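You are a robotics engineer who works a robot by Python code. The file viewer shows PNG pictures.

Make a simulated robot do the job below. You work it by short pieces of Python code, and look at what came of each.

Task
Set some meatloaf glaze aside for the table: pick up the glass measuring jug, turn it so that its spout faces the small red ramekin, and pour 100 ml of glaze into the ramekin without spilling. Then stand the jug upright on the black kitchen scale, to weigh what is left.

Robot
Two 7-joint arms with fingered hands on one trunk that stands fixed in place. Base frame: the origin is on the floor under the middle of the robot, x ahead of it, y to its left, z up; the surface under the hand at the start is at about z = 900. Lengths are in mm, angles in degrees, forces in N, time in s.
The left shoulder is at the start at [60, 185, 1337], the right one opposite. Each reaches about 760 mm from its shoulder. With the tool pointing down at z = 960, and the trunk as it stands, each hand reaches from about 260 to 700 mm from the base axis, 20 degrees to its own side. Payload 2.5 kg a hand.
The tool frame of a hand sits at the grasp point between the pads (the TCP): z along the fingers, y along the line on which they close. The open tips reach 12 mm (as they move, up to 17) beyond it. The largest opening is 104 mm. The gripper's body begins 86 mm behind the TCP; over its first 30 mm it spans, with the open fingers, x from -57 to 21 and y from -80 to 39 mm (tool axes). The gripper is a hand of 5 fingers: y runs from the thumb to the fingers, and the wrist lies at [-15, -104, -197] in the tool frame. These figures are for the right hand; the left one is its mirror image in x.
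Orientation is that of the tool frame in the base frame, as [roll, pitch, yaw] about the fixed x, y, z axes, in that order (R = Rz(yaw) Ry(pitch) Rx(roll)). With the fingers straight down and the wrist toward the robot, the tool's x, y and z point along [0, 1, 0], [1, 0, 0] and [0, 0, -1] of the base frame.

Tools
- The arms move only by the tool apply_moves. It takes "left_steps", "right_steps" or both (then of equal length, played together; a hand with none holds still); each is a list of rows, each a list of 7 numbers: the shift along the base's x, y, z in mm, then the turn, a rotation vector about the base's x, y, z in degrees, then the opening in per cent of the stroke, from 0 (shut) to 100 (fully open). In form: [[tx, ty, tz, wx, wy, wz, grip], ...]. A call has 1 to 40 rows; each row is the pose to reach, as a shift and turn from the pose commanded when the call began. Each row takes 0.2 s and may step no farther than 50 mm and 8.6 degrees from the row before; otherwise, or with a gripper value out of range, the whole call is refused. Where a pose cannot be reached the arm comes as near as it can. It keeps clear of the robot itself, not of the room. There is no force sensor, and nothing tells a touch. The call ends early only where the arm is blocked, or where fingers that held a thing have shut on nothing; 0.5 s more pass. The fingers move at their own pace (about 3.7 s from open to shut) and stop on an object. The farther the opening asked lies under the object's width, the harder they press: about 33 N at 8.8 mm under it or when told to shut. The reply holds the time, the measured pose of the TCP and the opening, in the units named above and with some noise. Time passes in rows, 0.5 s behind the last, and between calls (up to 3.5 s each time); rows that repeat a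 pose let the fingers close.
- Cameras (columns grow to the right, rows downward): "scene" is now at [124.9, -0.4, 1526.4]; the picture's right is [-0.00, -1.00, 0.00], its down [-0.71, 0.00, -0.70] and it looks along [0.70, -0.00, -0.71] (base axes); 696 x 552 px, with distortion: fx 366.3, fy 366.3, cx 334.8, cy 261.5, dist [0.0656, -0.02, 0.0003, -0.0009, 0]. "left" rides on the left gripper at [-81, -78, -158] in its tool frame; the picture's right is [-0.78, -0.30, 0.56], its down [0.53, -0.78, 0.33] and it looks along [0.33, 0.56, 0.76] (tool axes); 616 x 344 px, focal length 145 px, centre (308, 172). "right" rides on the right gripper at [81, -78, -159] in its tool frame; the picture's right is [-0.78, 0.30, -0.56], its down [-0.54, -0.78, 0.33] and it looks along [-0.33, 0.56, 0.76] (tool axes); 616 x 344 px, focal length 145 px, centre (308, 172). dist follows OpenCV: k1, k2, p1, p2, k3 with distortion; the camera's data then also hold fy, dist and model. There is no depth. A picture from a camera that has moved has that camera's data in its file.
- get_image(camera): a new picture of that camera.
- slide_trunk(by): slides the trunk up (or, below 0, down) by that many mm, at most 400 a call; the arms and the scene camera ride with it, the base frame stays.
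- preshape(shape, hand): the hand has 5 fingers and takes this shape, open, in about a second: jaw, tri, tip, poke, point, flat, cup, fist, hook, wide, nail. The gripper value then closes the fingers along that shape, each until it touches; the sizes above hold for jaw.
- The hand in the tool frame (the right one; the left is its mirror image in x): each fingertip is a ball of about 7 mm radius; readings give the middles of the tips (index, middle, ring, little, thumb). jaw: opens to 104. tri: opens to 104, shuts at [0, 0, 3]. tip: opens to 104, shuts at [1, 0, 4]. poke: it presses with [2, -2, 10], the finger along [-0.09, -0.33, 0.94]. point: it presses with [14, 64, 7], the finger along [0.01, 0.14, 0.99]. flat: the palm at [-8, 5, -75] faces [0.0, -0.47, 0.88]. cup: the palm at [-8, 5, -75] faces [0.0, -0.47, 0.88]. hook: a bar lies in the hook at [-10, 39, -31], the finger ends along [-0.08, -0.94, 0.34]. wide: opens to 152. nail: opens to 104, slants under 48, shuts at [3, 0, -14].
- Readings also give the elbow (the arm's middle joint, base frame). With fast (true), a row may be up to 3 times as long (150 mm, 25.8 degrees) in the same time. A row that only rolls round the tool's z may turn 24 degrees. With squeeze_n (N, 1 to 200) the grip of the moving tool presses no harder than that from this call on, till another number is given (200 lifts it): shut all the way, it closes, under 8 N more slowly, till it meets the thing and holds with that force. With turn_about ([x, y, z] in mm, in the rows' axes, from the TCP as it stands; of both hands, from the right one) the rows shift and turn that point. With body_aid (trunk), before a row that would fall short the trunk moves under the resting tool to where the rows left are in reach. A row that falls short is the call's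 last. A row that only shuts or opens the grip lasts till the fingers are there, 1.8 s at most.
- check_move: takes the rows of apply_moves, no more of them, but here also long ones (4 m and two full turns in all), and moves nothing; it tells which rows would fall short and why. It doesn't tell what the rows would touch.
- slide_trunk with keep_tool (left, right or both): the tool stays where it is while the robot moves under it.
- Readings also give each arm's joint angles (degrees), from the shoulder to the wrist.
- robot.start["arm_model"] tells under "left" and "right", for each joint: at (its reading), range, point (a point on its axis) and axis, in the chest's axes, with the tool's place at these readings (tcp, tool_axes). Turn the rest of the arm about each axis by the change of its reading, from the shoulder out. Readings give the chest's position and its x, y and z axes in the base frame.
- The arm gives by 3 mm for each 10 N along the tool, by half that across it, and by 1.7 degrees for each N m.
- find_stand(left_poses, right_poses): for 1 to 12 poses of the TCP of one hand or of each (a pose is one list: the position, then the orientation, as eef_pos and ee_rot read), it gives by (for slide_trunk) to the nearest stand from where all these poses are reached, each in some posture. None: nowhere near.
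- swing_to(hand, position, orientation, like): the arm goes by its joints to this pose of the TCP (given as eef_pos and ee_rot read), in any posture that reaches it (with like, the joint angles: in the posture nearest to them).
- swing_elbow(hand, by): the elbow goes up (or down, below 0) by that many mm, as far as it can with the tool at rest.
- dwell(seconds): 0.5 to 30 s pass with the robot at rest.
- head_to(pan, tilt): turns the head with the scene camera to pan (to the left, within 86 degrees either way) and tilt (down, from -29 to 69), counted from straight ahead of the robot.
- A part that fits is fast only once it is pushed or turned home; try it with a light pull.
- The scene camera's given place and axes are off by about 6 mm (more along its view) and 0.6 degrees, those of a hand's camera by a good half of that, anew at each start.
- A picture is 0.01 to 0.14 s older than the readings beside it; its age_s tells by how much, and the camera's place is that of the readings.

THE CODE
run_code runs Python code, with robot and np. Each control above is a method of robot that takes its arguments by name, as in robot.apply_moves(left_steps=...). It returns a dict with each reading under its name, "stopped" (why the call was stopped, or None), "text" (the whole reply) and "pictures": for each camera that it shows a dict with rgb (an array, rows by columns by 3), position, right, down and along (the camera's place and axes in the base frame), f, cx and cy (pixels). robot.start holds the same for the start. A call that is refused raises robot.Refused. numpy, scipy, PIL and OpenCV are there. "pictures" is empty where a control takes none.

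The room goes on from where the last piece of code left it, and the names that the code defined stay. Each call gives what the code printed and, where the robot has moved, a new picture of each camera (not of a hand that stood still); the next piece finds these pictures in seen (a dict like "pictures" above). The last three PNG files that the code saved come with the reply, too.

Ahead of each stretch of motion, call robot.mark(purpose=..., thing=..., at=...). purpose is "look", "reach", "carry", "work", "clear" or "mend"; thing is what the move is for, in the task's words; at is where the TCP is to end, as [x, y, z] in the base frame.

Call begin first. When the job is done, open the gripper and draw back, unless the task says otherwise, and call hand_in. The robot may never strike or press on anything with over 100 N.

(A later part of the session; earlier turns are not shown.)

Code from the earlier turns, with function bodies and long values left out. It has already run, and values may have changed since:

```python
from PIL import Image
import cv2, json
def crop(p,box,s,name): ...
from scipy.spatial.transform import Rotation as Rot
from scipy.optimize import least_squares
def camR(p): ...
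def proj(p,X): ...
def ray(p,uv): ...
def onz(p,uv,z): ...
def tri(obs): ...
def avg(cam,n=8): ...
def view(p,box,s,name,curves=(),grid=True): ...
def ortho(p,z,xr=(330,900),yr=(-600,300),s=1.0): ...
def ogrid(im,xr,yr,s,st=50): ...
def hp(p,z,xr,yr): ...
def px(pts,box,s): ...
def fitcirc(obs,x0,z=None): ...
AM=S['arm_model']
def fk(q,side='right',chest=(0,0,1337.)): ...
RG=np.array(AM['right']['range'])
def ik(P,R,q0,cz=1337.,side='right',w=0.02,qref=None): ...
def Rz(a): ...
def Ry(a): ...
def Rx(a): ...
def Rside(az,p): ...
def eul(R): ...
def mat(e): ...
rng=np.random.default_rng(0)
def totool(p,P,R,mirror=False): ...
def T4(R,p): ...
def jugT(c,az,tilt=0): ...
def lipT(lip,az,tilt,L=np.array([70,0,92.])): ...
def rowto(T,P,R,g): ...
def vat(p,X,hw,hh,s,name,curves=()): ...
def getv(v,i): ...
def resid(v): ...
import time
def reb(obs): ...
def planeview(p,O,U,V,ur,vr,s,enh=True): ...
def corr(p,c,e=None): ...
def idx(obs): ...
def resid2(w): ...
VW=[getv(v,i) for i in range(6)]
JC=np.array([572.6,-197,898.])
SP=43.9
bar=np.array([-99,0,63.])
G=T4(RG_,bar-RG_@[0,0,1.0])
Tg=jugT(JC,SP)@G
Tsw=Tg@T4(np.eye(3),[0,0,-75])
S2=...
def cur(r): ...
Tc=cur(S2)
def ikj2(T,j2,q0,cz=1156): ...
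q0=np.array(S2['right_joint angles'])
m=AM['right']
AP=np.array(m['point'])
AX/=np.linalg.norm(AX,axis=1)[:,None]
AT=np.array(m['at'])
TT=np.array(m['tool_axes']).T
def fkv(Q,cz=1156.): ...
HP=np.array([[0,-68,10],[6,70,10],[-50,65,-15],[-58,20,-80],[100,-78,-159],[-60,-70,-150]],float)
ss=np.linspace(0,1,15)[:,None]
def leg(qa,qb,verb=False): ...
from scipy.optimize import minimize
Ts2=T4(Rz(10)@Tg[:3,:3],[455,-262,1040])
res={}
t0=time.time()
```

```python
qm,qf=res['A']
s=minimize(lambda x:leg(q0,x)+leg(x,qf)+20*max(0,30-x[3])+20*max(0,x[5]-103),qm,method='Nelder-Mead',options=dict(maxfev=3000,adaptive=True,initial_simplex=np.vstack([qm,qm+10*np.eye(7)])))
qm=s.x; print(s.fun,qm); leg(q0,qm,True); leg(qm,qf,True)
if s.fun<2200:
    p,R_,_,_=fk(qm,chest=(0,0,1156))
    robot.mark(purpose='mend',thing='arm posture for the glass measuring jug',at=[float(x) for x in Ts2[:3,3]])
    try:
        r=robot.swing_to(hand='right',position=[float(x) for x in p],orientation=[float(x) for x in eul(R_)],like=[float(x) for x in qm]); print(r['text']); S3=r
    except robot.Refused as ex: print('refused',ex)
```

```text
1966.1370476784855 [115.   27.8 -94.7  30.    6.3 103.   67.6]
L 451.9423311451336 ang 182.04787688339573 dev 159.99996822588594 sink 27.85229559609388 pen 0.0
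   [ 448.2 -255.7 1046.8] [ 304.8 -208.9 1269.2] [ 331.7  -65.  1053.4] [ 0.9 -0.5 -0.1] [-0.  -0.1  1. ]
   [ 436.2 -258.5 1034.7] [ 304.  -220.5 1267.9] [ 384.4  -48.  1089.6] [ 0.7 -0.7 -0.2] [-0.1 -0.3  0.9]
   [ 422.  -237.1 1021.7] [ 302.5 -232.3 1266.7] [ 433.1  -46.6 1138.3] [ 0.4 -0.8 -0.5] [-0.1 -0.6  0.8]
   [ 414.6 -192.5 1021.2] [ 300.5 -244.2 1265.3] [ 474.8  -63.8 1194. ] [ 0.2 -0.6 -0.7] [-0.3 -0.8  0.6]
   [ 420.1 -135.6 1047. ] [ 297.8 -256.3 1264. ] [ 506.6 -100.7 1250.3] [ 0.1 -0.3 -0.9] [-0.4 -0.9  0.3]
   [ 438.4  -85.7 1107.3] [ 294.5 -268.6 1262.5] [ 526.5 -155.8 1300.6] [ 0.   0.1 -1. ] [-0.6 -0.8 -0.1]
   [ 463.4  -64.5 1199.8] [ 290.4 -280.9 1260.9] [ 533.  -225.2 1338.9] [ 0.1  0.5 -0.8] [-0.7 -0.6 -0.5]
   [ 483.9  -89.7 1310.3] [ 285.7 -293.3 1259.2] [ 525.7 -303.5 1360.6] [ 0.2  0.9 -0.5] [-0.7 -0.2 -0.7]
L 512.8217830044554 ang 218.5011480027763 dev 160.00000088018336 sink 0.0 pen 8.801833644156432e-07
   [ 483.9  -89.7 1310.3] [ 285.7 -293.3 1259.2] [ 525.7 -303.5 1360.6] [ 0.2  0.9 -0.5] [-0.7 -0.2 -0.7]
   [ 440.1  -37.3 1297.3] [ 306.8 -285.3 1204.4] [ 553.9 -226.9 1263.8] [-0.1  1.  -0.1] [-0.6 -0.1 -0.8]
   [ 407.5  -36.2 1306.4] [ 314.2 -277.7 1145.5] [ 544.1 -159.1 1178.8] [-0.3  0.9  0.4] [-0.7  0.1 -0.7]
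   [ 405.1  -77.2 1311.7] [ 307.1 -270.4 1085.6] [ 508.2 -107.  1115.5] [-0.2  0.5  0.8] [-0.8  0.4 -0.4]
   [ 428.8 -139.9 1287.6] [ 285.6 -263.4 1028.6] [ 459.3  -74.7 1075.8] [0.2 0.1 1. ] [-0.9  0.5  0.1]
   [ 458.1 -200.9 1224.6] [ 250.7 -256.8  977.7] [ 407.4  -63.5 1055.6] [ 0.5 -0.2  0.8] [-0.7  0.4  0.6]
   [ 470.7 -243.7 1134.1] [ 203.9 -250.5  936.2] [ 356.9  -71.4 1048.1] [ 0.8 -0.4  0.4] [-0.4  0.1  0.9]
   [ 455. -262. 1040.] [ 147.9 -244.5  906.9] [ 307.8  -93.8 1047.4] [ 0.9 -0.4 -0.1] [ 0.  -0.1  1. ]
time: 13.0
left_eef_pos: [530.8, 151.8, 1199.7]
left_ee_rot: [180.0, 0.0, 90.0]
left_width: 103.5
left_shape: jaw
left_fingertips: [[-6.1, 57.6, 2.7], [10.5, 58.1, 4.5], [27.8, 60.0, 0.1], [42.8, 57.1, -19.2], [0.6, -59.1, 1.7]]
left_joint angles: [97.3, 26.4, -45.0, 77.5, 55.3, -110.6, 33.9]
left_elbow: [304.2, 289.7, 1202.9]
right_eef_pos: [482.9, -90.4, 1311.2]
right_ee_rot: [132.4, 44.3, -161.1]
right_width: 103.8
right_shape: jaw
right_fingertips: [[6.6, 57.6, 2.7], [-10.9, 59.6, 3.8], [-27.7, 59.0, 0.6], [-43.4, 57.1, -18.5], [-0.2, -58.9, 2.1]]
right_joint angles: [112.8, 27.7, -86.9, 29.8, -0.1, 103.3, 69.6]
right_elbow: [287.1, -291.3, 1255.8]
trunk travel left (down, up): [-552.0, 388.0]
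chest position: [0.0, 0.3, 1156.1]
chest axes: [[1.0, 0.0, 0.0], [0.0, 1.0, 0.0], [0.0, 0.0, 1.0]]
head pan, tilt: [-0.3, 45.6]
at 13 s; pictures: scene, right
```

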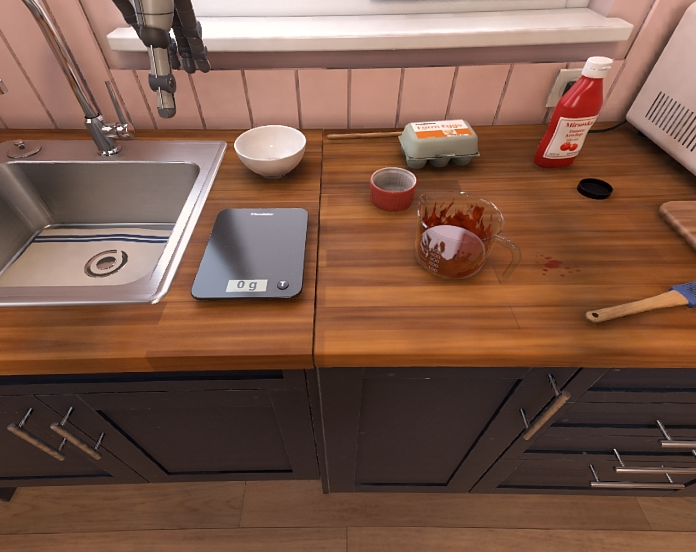

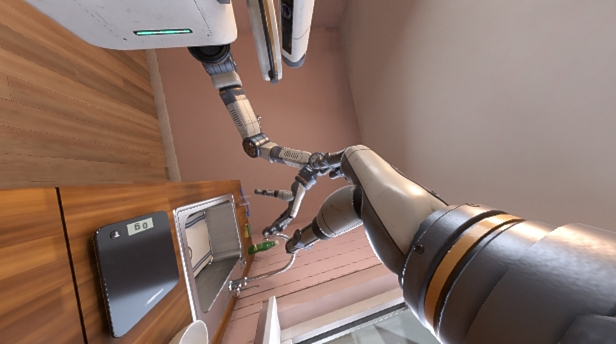

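```python
A3={c:avg(c,10) for c in ['scene','left']}
q3=np.array(S3['right_joint angles']); leg(q3,qf,True)
try:
    r=robot.swing_to(hand='right',position=[float(x) for x in Ts2[:3,3]],orientation=[float(x) for x in eul(Ts2[:3,:3])],like=[float(x) for x in qf]); print(r['text']); S4=r
    Tc=cur(S4); azp=90
    seq=[Tg@T4(np.eye(3),[0,0,-35]),Tg,jugT(JC+[0,0,40],SP)@G,lipT([738,-160,1015],azp,15)@G,lipT([738,-138,975],azp,45)@G,lipT([738,-138,970],azp,70)@G,jugT([640,-100,975],100)@G,jugT([605,133,915],110)@G]
    print(robot.check_move(right_steps=[rowto(T,Tc[:3,3],Tc[:3,:3],25) for T in seq])['text'].split('\n')[0])
except robot.Refused as ex: print('refused',ex)
```

```text
L 520.032619086769 ang 221.20326170016455 dev 161.8079465853082 sink 0.0 pen 1.8079465853082013
   [ 483.3  -89.7 1308.9] [ 288.6 -292.8 1253.2] [ 526.4 -303.2 1359.7] [ 0.2  0.9 -0.5] [-0.7 -0.2 -0.7]
   [ 437.3  -40.3 1298.8] [ 307.9 -285.2 1198.7] [ 552.9 -229.3 1268.6] [-0.1  1.  -0.1] [-0.6 -0.1 -0.8]
   [ 402.2  -42.1 1309. ] [ 313.9 -277.8 1140.5] [ 544.2 -164.5 1187. ] [-0.3  0.9  0.4] [-0.6  0.1 -0.8]
   [ 397.5  -85.8 1314.9] [ 305.9 -270.7 1081.7] [ 510.4 -114.5 1124. ] [-0.2  0.5  0.8] [-0.8  0.4 -0.5]
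   [ 420.5 -150.1 1291.3] [ 284.  -263.8 1025.8] [ 463.   -82.7 1082.3] [0.1 0.1 1. ] [-0.9  0.5  0.1]
   [ 451.4 -210.9 1228.2] [ 249.1 -257.1  976.1] [ 410.8  -70.2 1059.1] [ 0.5 -0.3  0.8] [-0.7  0.4  0.6]
   [ 467.2 -250.3 1136.3] [ 202.9 -250.7  935.6] [ 358.9  -75.2 1049.1] [ 0.8 -0.4  0.4] [-0.4  0.1  0.9]
   [ 455. -262. 1040.] [ 147.9 -244.5  906.9] [ 307.8  -93.8 1047.4] [ 0.9 -0.4 -0.1] [ 0.  -0.1  1. ]
time: 18.5
left_eef_pos: [530.9, 151.8, 1199.7]
left_ee_rot: [180.0, 0.0, 90.0]
left_width: 103.5
left_shape: jaw
left_fingertips: [[-6.1, 57.6, 2.7], [10.5, 58.1, 4.5], [27.8, 60.0, 0.1], [42.8, 57.1, -19.2], [0.6, -59.1, 1.7]]
left_joint angles: [97.2, 26.5, -45.0, 77.7, 55.3, -110.6, 34.0]
left_elbow: [302.5, 293.6, 1201.9]
right_eef_pos: [457.4, -259.8, 1040.1]
right_ee_rot: [-124.7, -82.8, -76.1]
right_width: 103.8
right_shape: jaw
right_fingertips: [[6.6, 57.6, 2.7], [-10.9, 59.6, 3.8], [-27.3, 60.5, -0.3], [-43.4, 57.1, -18.5], [-0.1, -59.6, 1.8]]
right_joint angles: [116.3, 15.7, -146.5, 123.3, 58.2, -115.5, -105.3]
right_elbow: [303.7, -248.2, 1260.2]
trunk travel left (down, up): [-552.0, 388.0]
chest position: [0.5, 0.6, 1158.5]
chest axes: [[1.0, 0.0, -0.0001], [0.0, 1.0, 0.0], [0.0001, 0.0, 1.0]]
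head pan, tilt: [-0.3, 45.6]
right hand would fall short: row 6, 7 (row 6: joint 3, 7 at its end (1 is at the shoulder); short by 42.0 mm and 14.0 degrees; another posture of the arm reaches the last pose; with body_aid the robot looks for a place from which the rows are in reach)
at 19 s; pictures: scene, right
```

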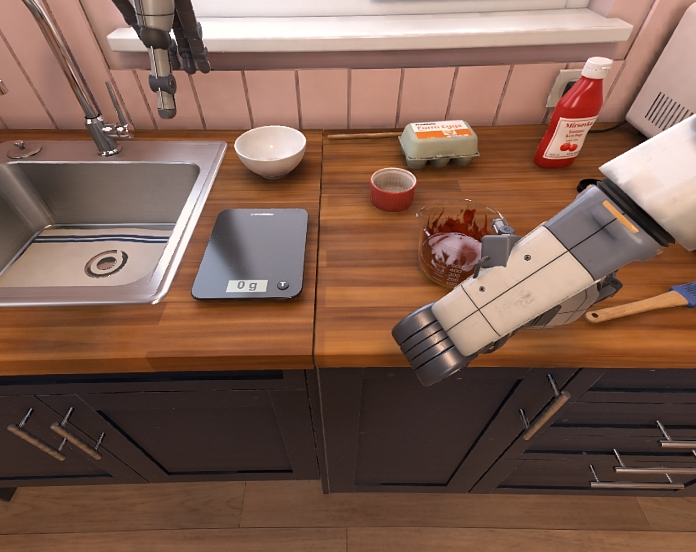

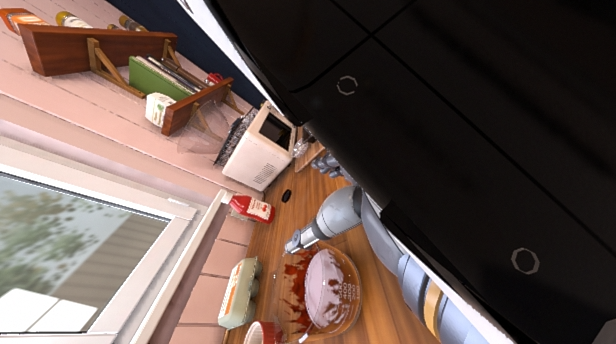

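```python
A4={c:avg(c,8) for c in ['scene','left','right']}; B4={c:corr(A4[c],c) for c in A4}
q4=np.array(S4['right_joint angles']); leg(q3,q4,True)
view(B4['scene'],(350,140,540,320),6,'a.png'); view(B4['left'],(380,50,616,200),5,'b.png'); view(B4['right'],(240,220,380,344),8,'c.png')
```

```text
L 772.6572838815331 ang 253.13601052042432 dev 283.4448743853439 sink 29.70233900160065 pen 338.58780570551306
   [ 483.3  -89.7 1308.9] [ 288.6 -292.8 1253.2] [ 526.4 -303.2 1359.7] [ 0.2  0.9 -0.5] [-0.7 -0.2 -0.7]
   [ 555.8   -6.6 1322.9] [ 291.7 -285.4 1253.7] [ 531.1 -228.2 1340. ] [ 0.5  0.8 -0.2] [-0.4  0.  -0.9]
   [ 621.7   38.9 1296. ] [ 294.5 -278.3 1254.1] [ 523.1 -161.8 1300.8] [ 0.8  0.6 -0.1] [-0.2  0.1 -1. ]
   [ 666.5   39.  1222.8] [ 296.9 -271.5 1254.5] [ 501.9 -110.4 1247.7] [1.  0.3 0. ] [ 0.  -0.1 -1. ]
   [ 670.5   -8.  1124.5] [ 299. -265. 1255.] [ 467.8  -77.8 1188. ] [ 1. -0.  0.] [ 0.  -0.6 -0.8]
   [ 626.   -91.4 1041.1] [ 300.7 -258.9 1255.6] [ 422.4  -65.5 1130. ] [ 1.  -0.2  0.1] [-0.2 -1.  -0.3]
   [ 546.1 -186.4 1008.5] [ 302.1 -253.  1256.4] [ 368.4  -71.6 1081.2] [ 1.  -0.2  0. ] [-0.2 -0.8  0.5]
   [ 456.3 -260.1 1038.2] [ 303.1 -247.4 1257.4] [ 309.1  -92.  1048.1] [ 0.9 -0.4 -0.1] [ 0.  -0.1  1. ]
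at 19 s; pictures: a.png, b.png, c.png
```

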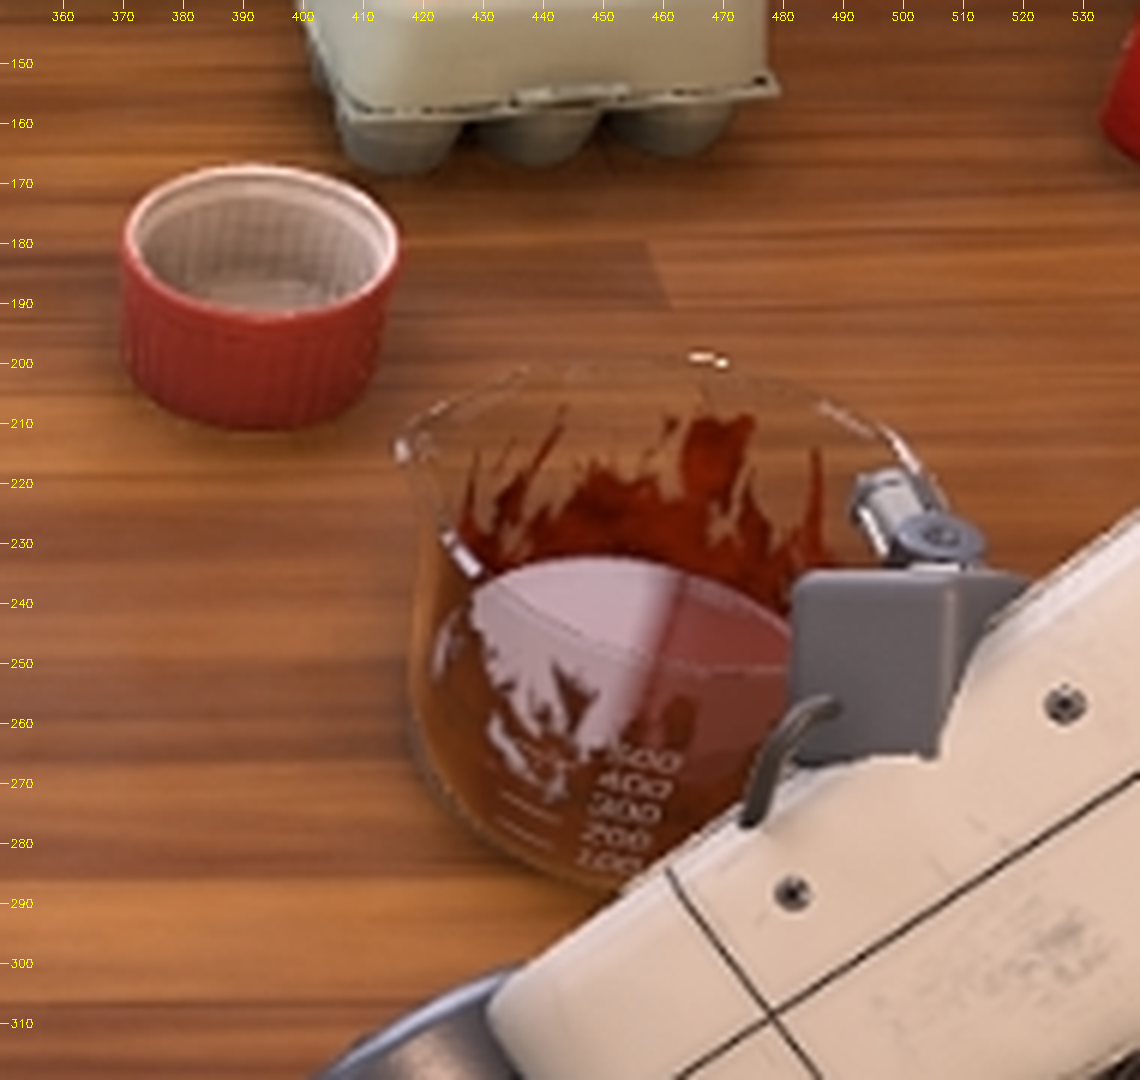

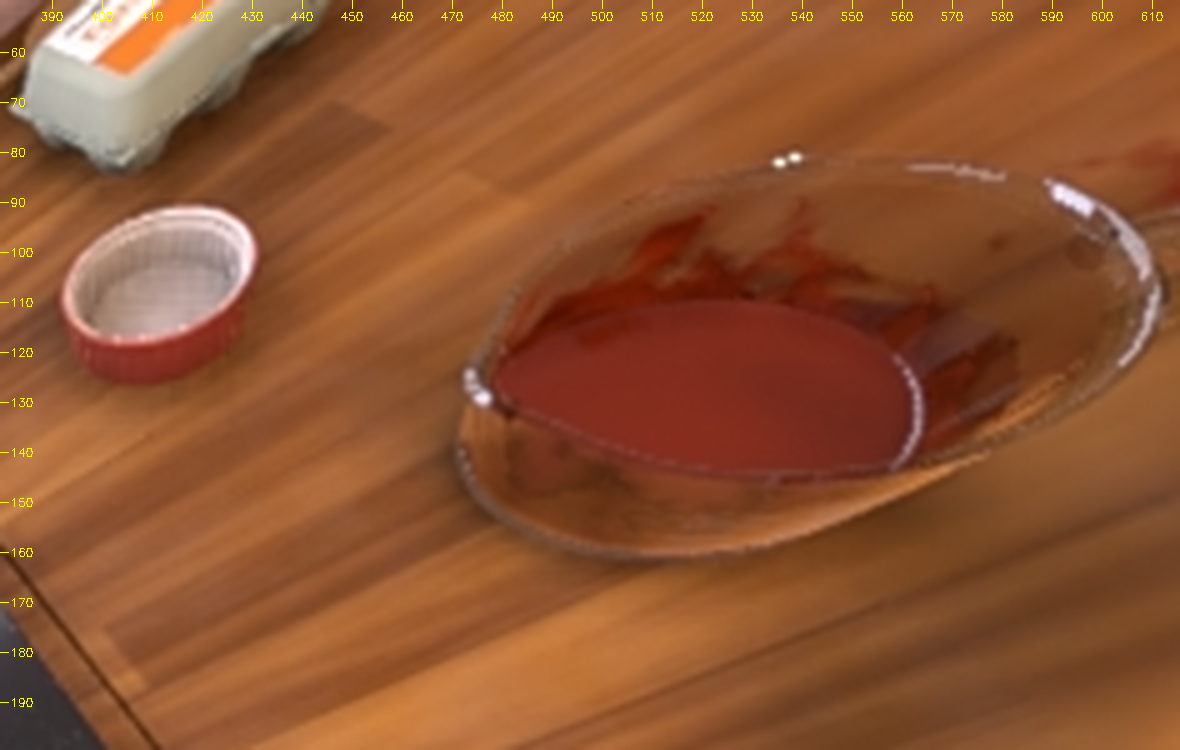

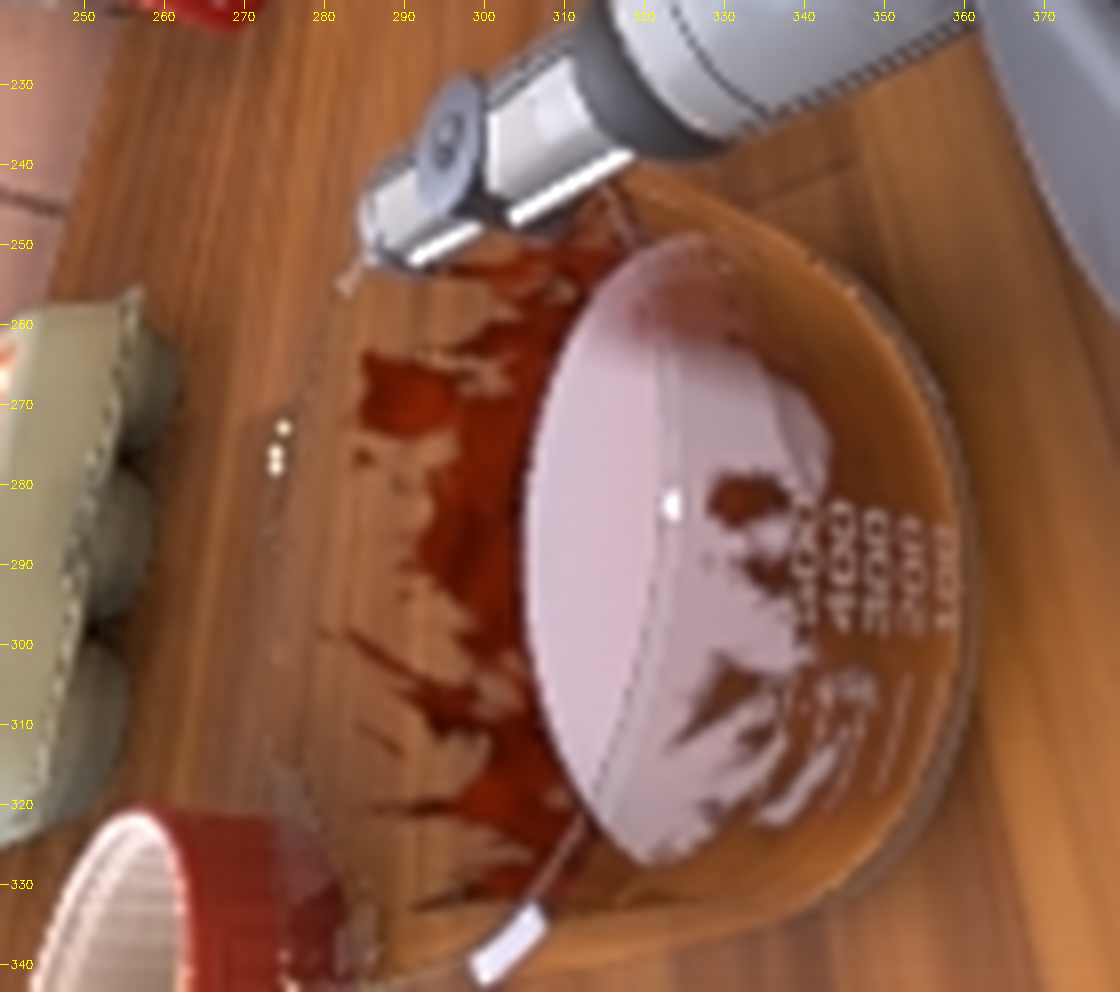

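```python
b1,b2,b3=(350,140),(380,50),(240,220)
rim4=[(B4['scene'],px([(702,357),(835,410),(897,442),(935,490),(740,670),(660,660),(560,628),(462,555)],b1,6)),
(B4['left'],px([(780,162),(940,168),(990,175),(1070,197),(1130,240),(1153,300),(1128,355),(1050,420),(900,468),(780,476),(660,462),(680,185)],b2,5)),
(B4['right'],px([(347,283),(284,428),(275,462),(672,505),(660,340),(650,640),(590,810),(510,942),(625,225)],b3,8))]
liq4=[(B4['scene'],px([(470,600),(520,570),(610,556),(700,575),(780,620)],b1,6)),(B4['left'],px([(495,375),(550,335),(640,305),(730,298),(820,313),(890,352),(922,410),(903,462)],b2,5)),(B4['right'],px([(690,233),(620,265),(560,350),(528,460),(524,580),(545,720),(590,820),(650,865)],b3,8))]
base4=[(B4['scene'],px([(412,700),(440,785),(510,850),(600,888)],b1,6)),(B4['left'],px([(460,450),(490,505),(570,545),(670,558),(760,548)],b2,5)),(B4['right'],px([(880,310),(945,420),(972,560),(960,700),(910,820),(840,895)],b3,8))]
print(fitcirc(rim4,[555,-195,61,990]),fitcirc(liq4,[555,-195,53,926]),fitcirc(base4,[555,-195,55,904]))
for k in range(3): print(k,fitcirc(rim4[k:k+1],[555,-195,61],989),fitcirc(liq4[k:k+1],[555,-195,53],925.5))
sp4=tri([(B4['scene'],px((402,448),b1,6)),(B4['left'],px((474,385),b2,5))]); c=fitcirc(rim4,[555,-195,61,990])[0][:2]
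d=sp4[0][:2]-c; print(sp4,np.linalg.norm(d),np.degrees(np.arctan2(d[1],d[0])))
dot4=tri([(B4['scene'],px((672,425),b1,6)),(B4['right'],px((364,457),b3,8))]); d=dot4[0][:2]-c; print(dot4,np.linalg.norm(d),np.degrees(np.arctan2(d[1],d[0]))+37.16+43.9)
def Gof(al,p=5,roll=-6):
    R=Ry(roll)@Rside(al,p); return T4(R,bar-R@[0,0,1.0])
t0=time.time()
def margin(T,q0,cz):
    def eq(x):
        p,r,_=fkv(x[None,:7],cz); return np.r_[(p[0]-T[:3,3])/5,np.degrees(Rot.from_matrix(r[0]@T[:3,:3].T).as_rotvec())]
    s=minimize(lambda x:-x[7],np.r_[q0,0],method='SLSQP',constraints=[dict(type='eq',fun=eq),dict(type='ineq',fun=lambda x:np.r_[x[:7]-RG[:,0]-x[7],RG[:,1]-x[:7]-x[7]])],bounds=[(a-70,a+70) for a in q0]+[(-60,25)],options=dict(maxiter=60))
    return s.x,np.abs(eq(s.x)).max()
for al in [-75]:
  for azp in [70,90,105,120,135]:
    for cz in [1050,1157,1240]:
        x,e=margin(lipT(np.r_[738,-119,970]-Rz(azp)[:,0]*18,azp,66)@Gof(al),np.array([90,22,-140,55,-20,-60,-170.]),cz)
        print(al,azp,cz,x,round(e,2))
print(time.time()-t0)
```

```text
(array([ 554.3, -197.8,   61.3,  988.5]), np.float64(1.73)) (array([ 554. , -197.8,   53.9,  924.4]), np.float64(1.76)) (array([ 552.4, -197. ,   53.9,  905.5]), np.float64(1.5))
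0 (array([ 554.6, -198. ,   61.4]), np.float64(1.06)) (array([ 555.8, -200.7,   50.1]), np.float64(0.19))
1 (array([ 554.2, -198.2,   61.1]), np.float64(0.95)) (array([ 554.7, -198.6,   53.9]), np.float64(0.35))
2 (array([ 553.7, -193.8,   60.4]), np.float64(1.36)) (array([ 553.8, -195.4,   53.1]), np.float64(0.58))
(array([ 583.9, -134.8,  984.2]), [array([ 0.7, -0.4]), array([-0.6,  0.6])]) 69.64908827866431 64.84842138302253
(array([ 593.6, -205.8,  980.6]), [array([-0.5,  0.6]), array([-0.6, -0.5])]) 40.13732680986813 69.52678476449316
-75 70 1050 [ 128.4   -0.2 -167.2   74.1   39.3  -70.  -192.2  -20.2] 0.0
-75 70 1157 [ 112.3    3.  -162.3   71.    29.8  -80.8 -187.3  -15.3] 0.0
-75 70 1240 [  97.2    3.  -159.9   60.8   24.3  -84.1 -184.9  -12.9] 0.0
-75 90 1050 [ 123.7   17.  -158.1   68.8    5.   -53.6 -183.1  -11.1] 0.0
-75 90 1157 [ 108.    18.2 -154.    65.5   -3.6  -63.4 -179.    -7. ] 0.0
-75 90 1240 [  92.9   16.5 -150.5   54.5   -9.1  -66.3 -175.5   -3.5] 0.0
-75 105 1050 [ 112.4   25.3 -142.2   51.4  -29.2  -34.5 -167.2    4.8] 0.0
-75 105 1157 [  97.3   24.8 -138.2   47.1  -37.1  -44.  -163.2    8.8] 0.0
-75 105 1240 [  80.5   19.5 -130.4   29.8  -48.4  -45.4 -155.4   16.6] 0.0
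-75 120 1050 [  98.5   18.4 -139.9   16.9  -90.   -26.4 -100.     7.1] 3.61
-75 120 1157 [  83.8   15.6 -137.5    8.7  -90.   -34.2 -101.6    6.7] 6.08
-75 120 1240 [  75.4   14.4 -119.8    8.7  -90.   -36.5 -119.8    6.7] 4.81
-75 135 1050 [ 107.5   26.1 -151.8   32.1  -90.   -21.9 -100.    -4.8] 21.33
-75 135 1157 [  82.7   15.4 -136.6    8.8  -90.   -30.5 -103.2    6.8] 17.22
-75 135 1240 [  75.5   14.2 -122.3    8.8  -90.   -33.7 -116.4    6.8] 18.41
0.45281004905700684
at 19 s; pictures: none, as the robot has not moved
```

```python
JC2=np.array([554.4,-198.,898.])
def unwrap(p,c,a0=-60,a1=300,s=3,rr=lambda h:52+6.5*h/91):
    A,H=np.meshgrid(np.radians(np.arange(a1,a0,-1/s)),np.arange(100,0,-1/s))
    P=np.c_[c[0]+(rr(H)*np.cos(A)).ravel(),c[1]+(rr(H)*np.sin(A)).ravel(),c[2]+H.ravel()]
    uv=proj(p,P).reshape(A.shape+(2,)).astype(np.float32); im=cv2.remap(p['rgb'],uv[...,0],uv[...,1],cv2.INTER_CUBIC)
    for a in range(a0+10,a1,10): cv2.line(im,((a1-a)*s,0),((a1-a)*s,6),(255,255,0)); cv2.putText(im,str(a),((a1-a)*s-10,16),0,.3,(255,255,0))
    for hh_ in range(10,100,10): cv2.putText(im,'-'+str(hh_),(0,(100-hh_)*s+3),0,.3,(255,255,0))
    return im
Image.fromarray(np.vstack([unwrap(VW[3],JC,-130,230),unwrap(B4['scene'],JC2,-130,230),unwrap(VW[4],JC,-130,230),unwrap(B4['left'],JC2,-130,230)])).save('a.png')
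SP2=67
for al in [-65,-75,-85]:
  for p_ in [5,10]:
    for cz in [1157,1200,1240]:
        x,e=margin(jugT(JC2,SP2)@Gof(al,p_),q4,cz); x2,e2=margin(jugT(JC2,SP2)@Gof(al,p_)@T4(np.eye(3),[0,0,-25]),q4,cz)
        y=[margin(lipT(np.r_[738,-119,970]-Rz(azp)[:,0]*18,azp,66)@Gof(al,p_),np.array([90,22,-140,55,-20,-60,-170.]),cz)[0][7] for azp in [95,100,105,110]]
        print(al,p_,cz,x,round(x2[7],1),np.array(y))
```

```text
-65 5 1157 [  81.3   52.  -125.2  115.1  -11.8 -101.5 -140.5   13.5] 9.1 [-3.7  2.6 13.1 25. ]
-65 5 1200 [  77.3   46.5 -129.3  107.4  -11.8 -101.4 -132.9   13.6] 9.2 [-1.8  4.8 15.7 25. ]
-65 5 1240 [  71.9   41.7 -130.9   99.1  -11.8 -100.3 -127.4   14.7] 10.2 [ 0.3  7.4 19.9  4. ]
-65 10 1157 [  75.2   56.6 -113.8  117.7  -11.8  -97.9 -151.1   17.1] 13.1 [-8.8 -4.   3.6 17.6]
-65 10 1200 [  74.9   50.9 -122.3  110.6  -11.8  -97.9 -141.7   17.1] 12.9 [-7.  -2.   5.8 20.5]
-65 10 1240 [  71.4   45.7 -126.   102.8  -11.8  -97.1 -135.    17.9] 13.5 [-5.1  0.2  8.7 25. ]
-75 5 1157 [  94.7   35.1 -141.2  111.1   14.6 -109.2 -123.7    5.8] 1.8 [-3.4  1.5  8.8 21.1]
-75 5 1200 [  86.2   32.7 -140.1  103.7   11.8 -108.1 -121.1    6.9] 2.7 [-1.5  3.8 11.8 23.4]
-75 5 1240 [  78.1   30.5 -138.2   95.5    9.1 -106.2 -119.4    8.8] 4.4 [ 0.7  6.6 16.6  6.7]
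-75 10 1157 [  96.2   38.2 -138.6  113.6   15.7 -106.6 -129.9    8.4] 4.5 [-7.9 -3.9  1.6 10.2]
-75 10 1200 [  87.7   35.9 -137.7  106.8   12.4 -105.7 -127.     9.3] 5.2 [-6.1 -2.   4.  13.6]
-75 10 1240 [  79.7   33.6 -136.    99.1    9.5 -104.  -125.1   11. ] 6.7 [-4.3  0.3  7.1 19.5]
-85 5 1157 [  97.1   25.3 -142.7  104.7   33.1 -110.7 -117.7    4.3] 1.4 [-2.6  1.9  8.2 18.6]
-85 5 1200 [  88.6   23.8 -141.7   97.5   29.7 -109.7 -116.1    5.3] 2.2 [-0.5  4.5 12.3  6.3]
-85 5 1240 [  80.5   22.2 -140.    89.4   26.3 -108.  -115.6    7. ] 3.6 [2.  8.9 6.6 6.7]
-85 10 1157 [  99.    28.  -140.6  107.2   34.  -108.6 -123.     6.4] 3.6 [-6.8 -3.1  1.7  8.8]
-85 10 1200 [  90.5   26.5 -139.7  100.6   30.4 -107.7 -121.1    7.3] 4.2 [-5.  -1.   4.5 14. ]
-85 10 1240 [  82.5   24.9 -138.1   93.1   26.8 -106.1 -120.3    8.9] 5.4 [-3.2  1.7 10.1  6.6]
at 19 s; pictures: a.png
```

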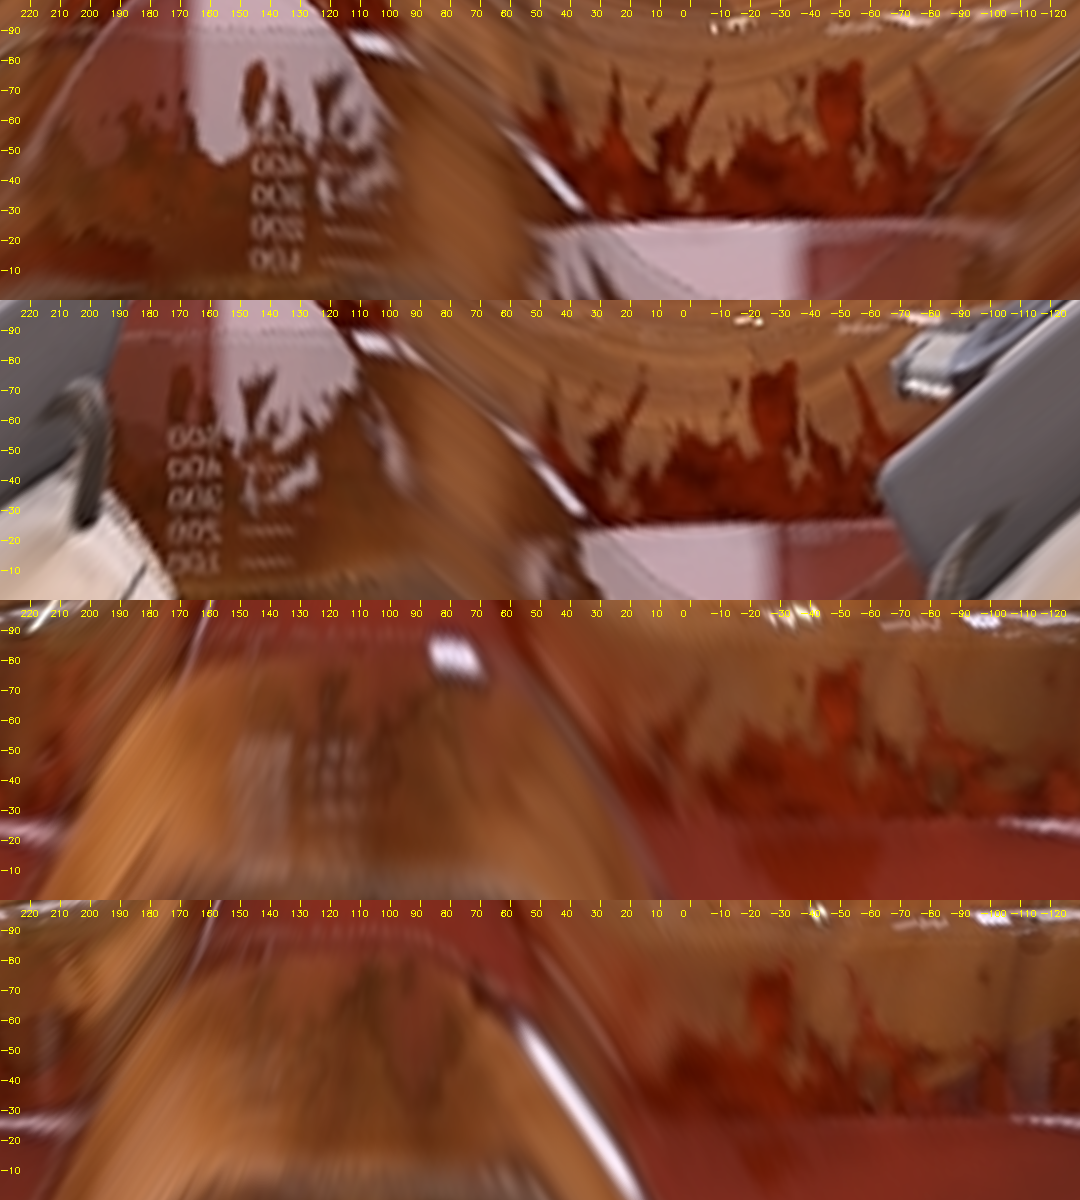

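```python
JC2=np.array([554.2,-198.7,898.]); SP2=68.4; bar=np.array([-99,0,64.5]); RC=np.array([738.6,-118.9,947.7])
from scipy.spatial.transform import Slerp
def interp(Ta,Tb,s):
    rv=Rot.from_matrix(Tb[:3,:3]@Ta[:3,:3].T).as_rotvec(); return T4(Rot.from_rotvec(rv*s).as_matrix()@Ta[:3,:3],Ta[:3,3]*(1-s)+Tb[:3,3]*s)
def chk(seq,Tc,g=25): return robot.check_move(right_steps=[[float(x) for x in rowto(T,Tc[:3,3],Tc[:3,:3],g)] for T in seq])['text'].split('\n')[0]
Tc=cur(S4)
for al in [-68,-73,-78]:
  for azp in [100,105,110]:
    G=Gof(al,5); Tg=jugT(JC2,SP2)@G; u=Rz(azp)[:,0]
    seq=[Tg@T4(np.eye(3),[0,0,-28]),Tg,jugT(JC2+[0,0,30],SP2)@G,jugT([650,-215,950],88,3)@G,lipT(RC-u*18+[-15,0,65],azp-3,22)@G]+[lipT(RC-u*18+[0,0,hz],azp,t)@G for t,hz in [(42,35),(50,25),(55,22),(60,22),(64,22),(68,22),(72,22),(76,22)]]
    print(al,azp,chk(seq,Tc))
    seq=seq[:10]+[lipT(RC-u*18+[0,0,40],azp,42)@G,lipT(RC-u*18+[-15,0,80],azp,20)@G,jugT([650,-150,975],105)@G,jugT([605,133,940],110)@G,jugT([605,133,915],110)@G]
    print('     ',chk(seq,Tc))
```

```text
-68 100 right hand would fall short: row 1, 12, 13 (row 1: joint 3, 6 at its end (1 is at the shoulder); short by 78.0 mm and 19.0 degrees; another posture of the arm reaches the last pose; with body_aid the robot looks for a place from which the rows are in reach)
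      right hand would fall short: row 1 (row 1: joint 3, 6 at its end (1 is at the shoulder); short by 78.0 mm and 19.0 degrees; another posture of the arm reaches the last pose; with body_aid the robot looks for a place from which the rows are in reach)
-68 105 right hand would fall short: row 1 (row 1: joint 3, 6 at its end (1 is at the shoulder); short by 78.0 mm and 19.0 degrees; another posture of the arm reaches the last pose; with body_aid the robot looks for a place from which the rows are in reach)
      right hand would fall short: row 1 (row 1: joint 3, 6 at its end (1 is at the shoulder); short by 78.0 mm and 19.0 degrees; another posture of the arm reaches the last pose; with body_aid the robot looks for a place from which the rows are in reach)
-68 110 right hand would fall short: row 1, 6, 7, 8 (row 1: joint 3, 6 at its end (1 is at the shoulder); short by 78.0 mm and 19.0 degrees; another posture of the arm reaches the last pose; with body_aid the robot looks for a place from which the rows are in reach)
      right hand would fall short: row 1, 6, 7, 8, 11, 12 (row 1: joint 3, 6 at its end (1 is at the shoulder); short by 78.0 mm and 19.0 degrees; another posture of the arm reaches the last pose; with body_aid the robot looks for a place from which the rows are in reach)
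-73 100 right hand would fall short: row 1, 12, 13 (row 1: joint 3, 6 at its end (1 is at the shoulder); short by 76.0 mm and 14.0 degrees; another posture of the arm reaches the last pose; with body_aid the robot looks for a place from which the rows are in reach)
      right hand would fall short: row 1 (row 1: joint 3, 6 at its end (1 is at the shoulder); short by 76.0 mm and 14.0 degrees; another posture of the arm reaches the last pose; with body_aid the robot looks for a place from which the rows are in reach)
-73 105 right hand would fall short: row 1 (row 1: joint 3, 6 at its end (1 is at the shoulder); short by 76.0 mm and 14.0 degrees; another posture of the arm reaches the last pose; with body_aid the robot looks for a place from which the rows are in reach)
      right hand would fall short: row 1 (row 1: joint 3, 6 at its end (1 is at the shoulder); short by 76.0 mm and 14.0 degrees; another posture of the arm reaches the last pose; with body_aid the robot looks for a place from which the rows are in reach)
-73 110 right hand would fall short: row 1, 6, 7 (row 1: joint 3, 6 at its end (1 is at the shoulder); short by 76.0 mm and 14.0 degrees; another posture of the arm reaches the last pose; with body_aid the robot looks for a place from which the rows are in reach)
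      right hand would fall short: row 1, 6, 7, 11, 12 (row 1: joint 3, 6 at its end (1 is at the shoulder); short by 76.0 mm and 14.0 degrees; another posture of the arm reaches the last pose; with body_aid the robot looks for a place from which the rows are in reach)
-78 100 right hand would fall short: row 1, 12, 13 (row 1: joint 3, 6 at its end (1 is at the shoulder); short by 75.0 mm and 10.0 degrees; another posture of the arm reaches the last pose; with body_aid the robot looks for a place from which the rows are in reach)
      right hand would fall short: row 1 (row 1: joint 3, 6 at its end (1 is at the shoulder); short by 75.0 mm and 10.0 degrees; another posture of the arm reaches the last pose; with body_aid the robot looks for a place from which the rows are in reach)
-78 105 right hand would fall short: row 1 (row 1: joint 3, 6 at its end (1 is at the shoulder); short by 75.0 mm and 10.0 degrees; another posture of the arm reaches the last pose; with body_aid the robot looks for a place from which the rows are in reach)
      right hand would fall short: row 1 (row 1: joint 3, 6 at its end (1 is at the shoulder); short by 75.0 mm and 10.0 degrees; another posture of the arm reaches the last pose; with body_aid the robot looks for a place from which the rows are in reach)
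-78 110 right hand would fall short: row 1, 6 (row 1: joint 3, 6 at its end (1 is at the shoulder); short by 75.0 mm and 10.0 degrees; another posture of the arm reaches the last pose; with body_aid the robot looks for a place from which the rows are in reach)
      right hand would fall short: row 1, 6, 11, 12 (row 1: joint 3, 6 at its end (1 is at the shoulder); short by 75.0 mm and 10.0 degrees; another posture of the arm reaches the last pose; with body_aid the robot looks for a place from which the rows are in reach)
at 19 s; pictures: scene
```

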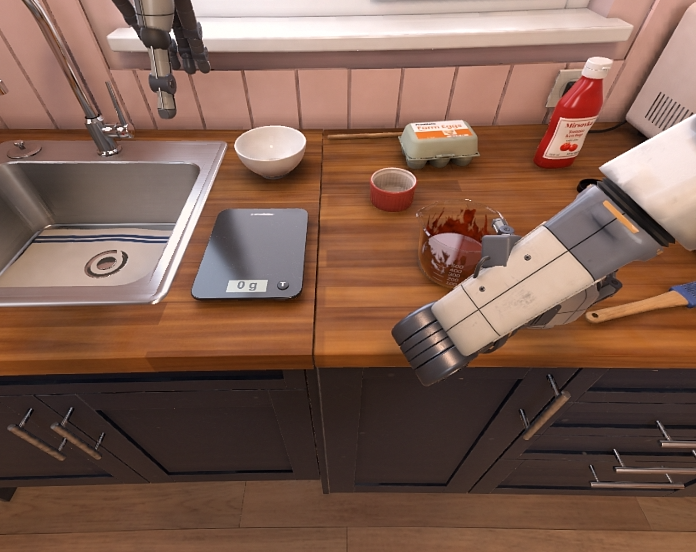

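```python
AL=-72; G=Gof(AL,5); Tg=jugT(JC2,SP2)@G; Tpre=Tg@T4(np.eye(3),[0,0,-28]); print(Tg[:3,3],Tpre[:3,3])
def sm(s): s=np.clip(s,0,1); return s*s*(3-2*s)
def bez(P,s):
    P=[np.array(p,float) for p in P]
    while len(P)>1: P=[P[i]*(1-s)+P[i+1]*s for i in range(len(P)-1)]
    return P[0]
n=15; path=[]; grips=[]
for k in range(1,n+1):
    s=k/n; s2=0.5*s+0.5*sm(s)
    T=interp(Tc,Tpre,1-(1-s2)**1.5); T[:3,3]=bez([Tc[:3,3],[490,-295,1035],[Tpre[0,3],Tpre[1,3]-3,995],Tpre[:3,3]],s2)
    path.append(T); grips.append(max(25,100-75*k/(n-1)))
print([round(margin(T,q4,1158)[0][7],1) for T in [Tc]+path])
def rows_of(path,Tc,grips): return [[float(x) for x in rowto(T,Tc[:3,3],Tc[:3,:3],g)] for T,g in zip(path,grips)]
print(robot.check_move(right_steps=rows_of(path+[Tg],Tc,grips+[25]))['text'])
print(robot.check_move(right_steps=[[0,0,0,0,0,0,100]])['text']); print(np.array(S4['right_fingertips'])@Tc[:3,:3].T+Tc[:3,3])
```

```text
[ 516.8 -290.7  962.6] [ 488.8 -289.1  964.1]
[np.float64(0.1), np.float64(-0.0), np.float64(-0.2), np.float64(-0.2), np.float64(-0.2), np.float64(-0.0), np.float64(0.3), np.float64(0.7), np.float64(1.2), np.float64(1.7), np.float64(2.2), np.float64(2.7), np.float64(3.1), np.float64(3.3), np.float64(3.5), np.float64(3.6)]
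every row is in reach
right fingertips at the last pose, as now bent (base frame): [[516.0, -350.0, 963.0], [516.0, -349.0, 946.0], [511.0, -348.0, 930.0], [491.0, -342.0, 916.0], [522.0, -232.0, 969.0]]
every row is in reach
right fingertips at the last pose, as now bent (base frame): [[439.0, -316.0, 1040.0], [439.0, -315.0, 1023.0], [434.0, -313.0, 1008.0], [417.0, -301.0, 993.0], [480.0, -206.0, 1047.0]]
[[ 439.6 -315.  1040.5]
 [ 439.4 -315.1 1022.9]
 [ 434.7 -312.5 1006.8]
 [ 418.5 -301.1  992.5]
 [ 480.3 -205.1 1046. ]]
at 19 s; pictures: scene
```

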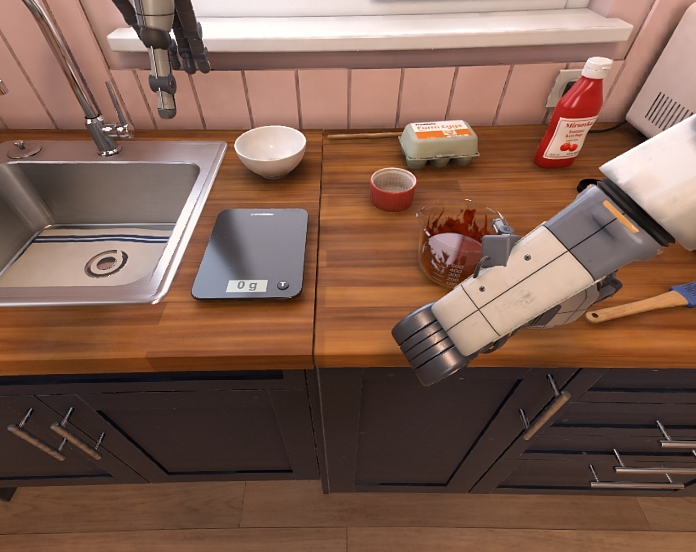

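```python
path2=[T@T4(Ry(-3*np.sin(np.pi*((k+1)/n)**.7)),[0,0,0]) for k,T in enumerate(path)]
print([float(round(margin(T,q4,1158)[0][7],1)) for T in path2])
rows=rows_of(path2,Tc,grips); t=robot.check_move(right_steps=rows)['text']; print(t)
if t.startswith('every'):
    robot.mark(purpose='reach',thing='glass measuring jug',at=[float(x) for x in Tg[:3,3]])
    S5=robot.apply_moves(right_steps=rows); print(S5['text'])
    A5={c:avg(c,10) for c in ['scene','left','right']}; B5={c:corr(A5[c],c) for c in A5}
    def circ(r,h,n=90): a=np.linspace(0,2*np.pi,n); return np.c_[r*np.cos(a),r*np.sin(a),np.full(n,h)]
    hk=np.array([[61,84],[80,84],[88,82.5],[94,78],[98,71],[99.3,63],[96.2,25]]); hs=np.r_[0,np.cumsum(np.linalg.norm(np.diff(hk,axis=0),axis=1))]; u=np.linspace(0,hs[-1],25)
    HANDLE=np.c_[-np.interp(u,hs,hk[:,0]),0*u,np.interp(u,hs,hk[:,1])]
    def tf(T,X): return np.atleast_2d(X)@T[:3,:3].T+T[:3,3]
    def jugcurves(T): return [(tf(T,circ(61,91)),(0,255,0)),(tf(T,circ(55.2,6)),(0,255,0)),(tf(T,HANDLE),(0,255,255)),(tf(T,[[70,0,91]]),(0,0,255))]
    cv=jugcurves(jugT(JC2,SP2))+[(tf(cur(S5),S5['right_fingertips']),(255,0,255))]
    vat(B5['scene'],[530,-250,950],75,60,7,'a.png',cv); vat(B5['right'],[520,-275,950],65,65,8,'b.png',cv)
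```

```text
[0.5, 0.7, 0.9, 1.1, 1.4, 1.7, 2.2, 2.6, 3.1, 3.4, 3.7, 3.8, 3.9, 3.8, 3.6]
every row is in reach
right fingertips at the last pose, as now bent (base frame): [[488.0, -348.0, 965.0], [488.0, -347.0, 947.0], [483.0, -347.0, 932.0], [463.0, -341.0, 917.0], [494.0, -230.0, 971.0]]
time: 22.4
left_eef_pos: [530.8, 151.7, 1199.7]
left_ee_rot: [180.0, 0.0, 90.0]
left_width: 103.5
left_shape: jaw
left_fingertips: [[-6.1, 57.6, 2.7], [10.5, 58.1, 4.5], [27.8, 60.0, 0.1], [42.8, 57.1, -19.2], [0.6, -59.1, 1.7]]
left_joint angles: [97.3, 26.4, -45.0, 77.6, 55.3, -110.6, 34.0]
left_elbow: [302.8, 297.9, 1205.2]
right_eef_pos: [488.7, -290.3, 965.4]
right_ee_rot: [-117.6, -83.1, -66.1]
right_width: 25.9
right_shape: jaw
right_fingertips: [[6.2, 18.7, 4.2], [-10.9, 20.4, 3.8], [-27.0, 21.0, -0.5], [-42.7, 26.5, -11.1], [-0.4, -21.7, 3.4]]
right_joint angles: [94.3, 41.5, -142.1, 119.5, 5.8, -111.5, -125.3]
right_elbow: [272.8, -356.3, 1156.1]
right joints allow a turn about the tool's z of: [360.0, 0.0]
trunk travel left (down, up): [-552.0, 388.0]
chest position: [0.4, 0.6, 1158.0]
chest axes: [[1.0, 0.0, 0.0], [0.0, 1.0, 0.0], [0.0, 0.0, 1.0]]
head pan, tilt: [-0.3, 45.6]
a.png (421, 192, 571, 312) 7
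b.png (237, 152, 367, 282) 8
at 22 s; pictures: scene, right, a.png, b.png
```

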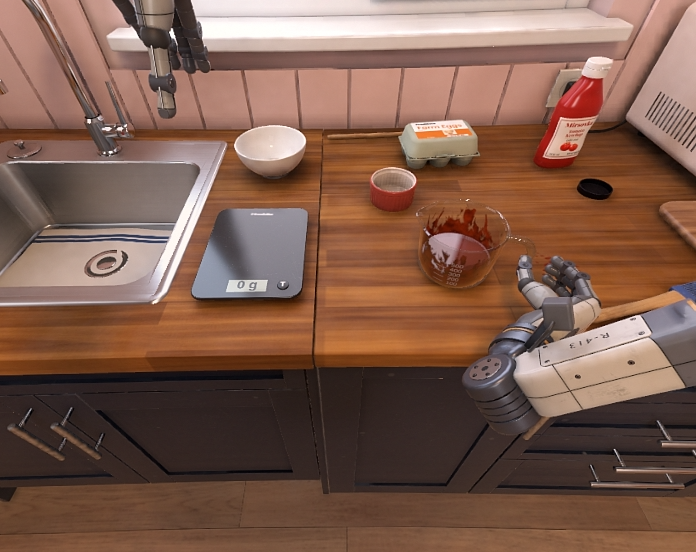

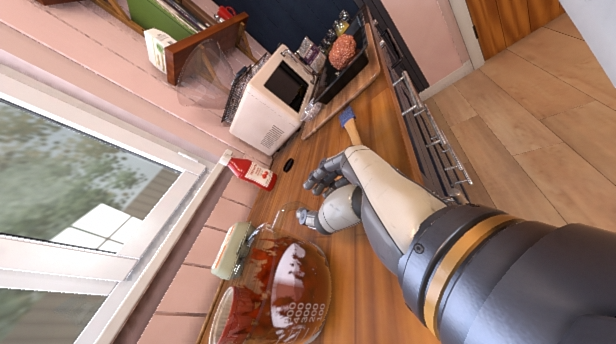

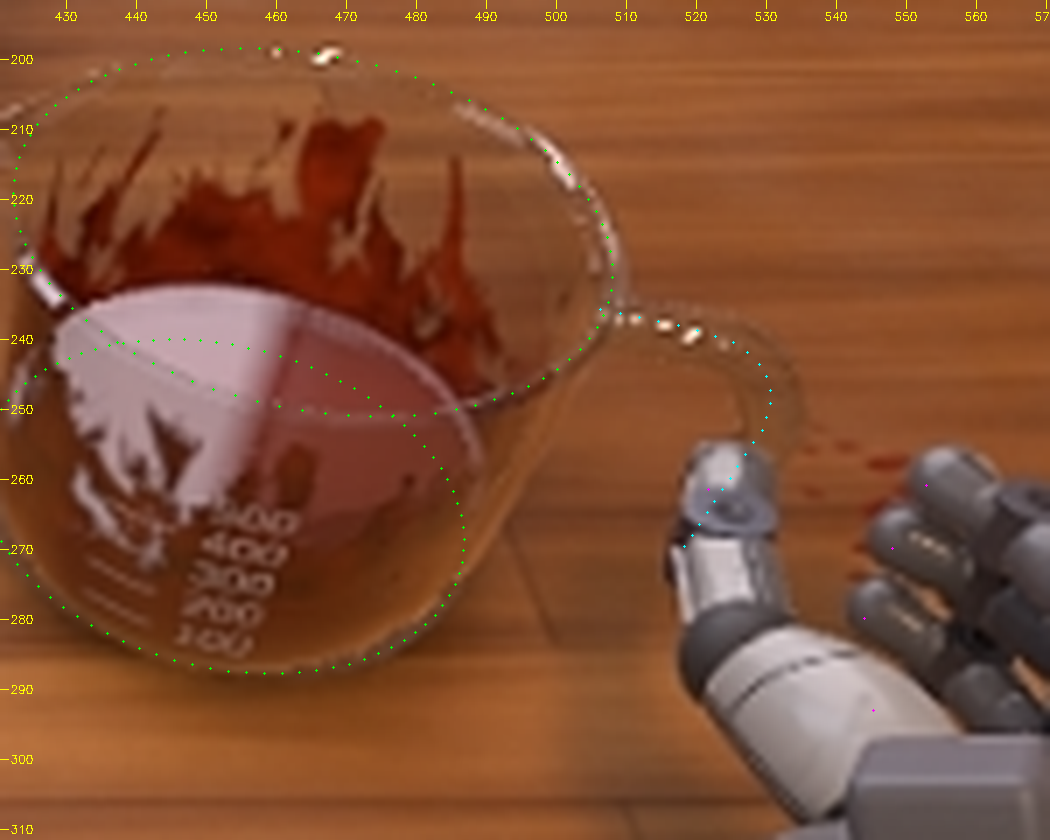

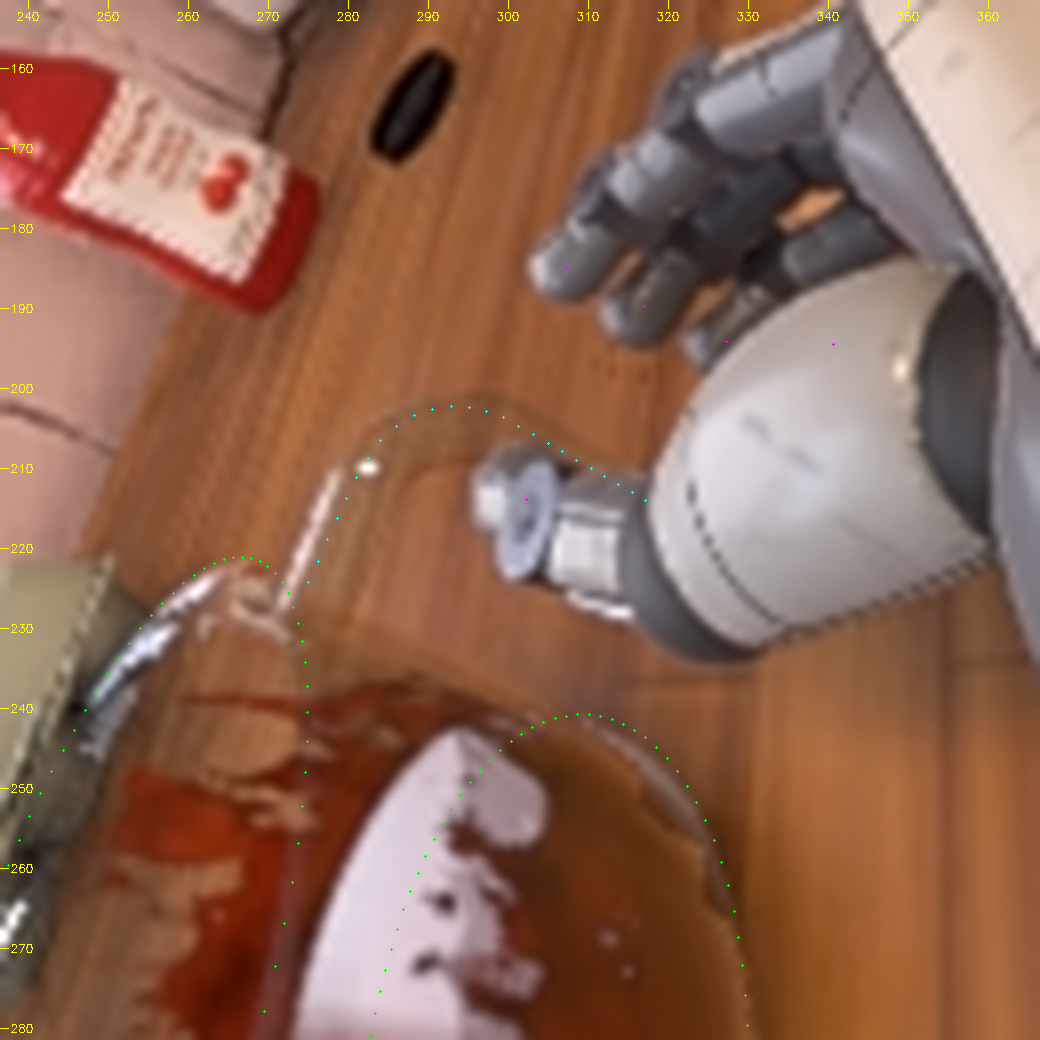

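```python
view(B5['right'],(195,190,345,344),7,'a.png'); view(B5['scene'],(495,220,570,295),13,'b.png')
```

```text
at 22 s; pictures: a.png, b.png
```

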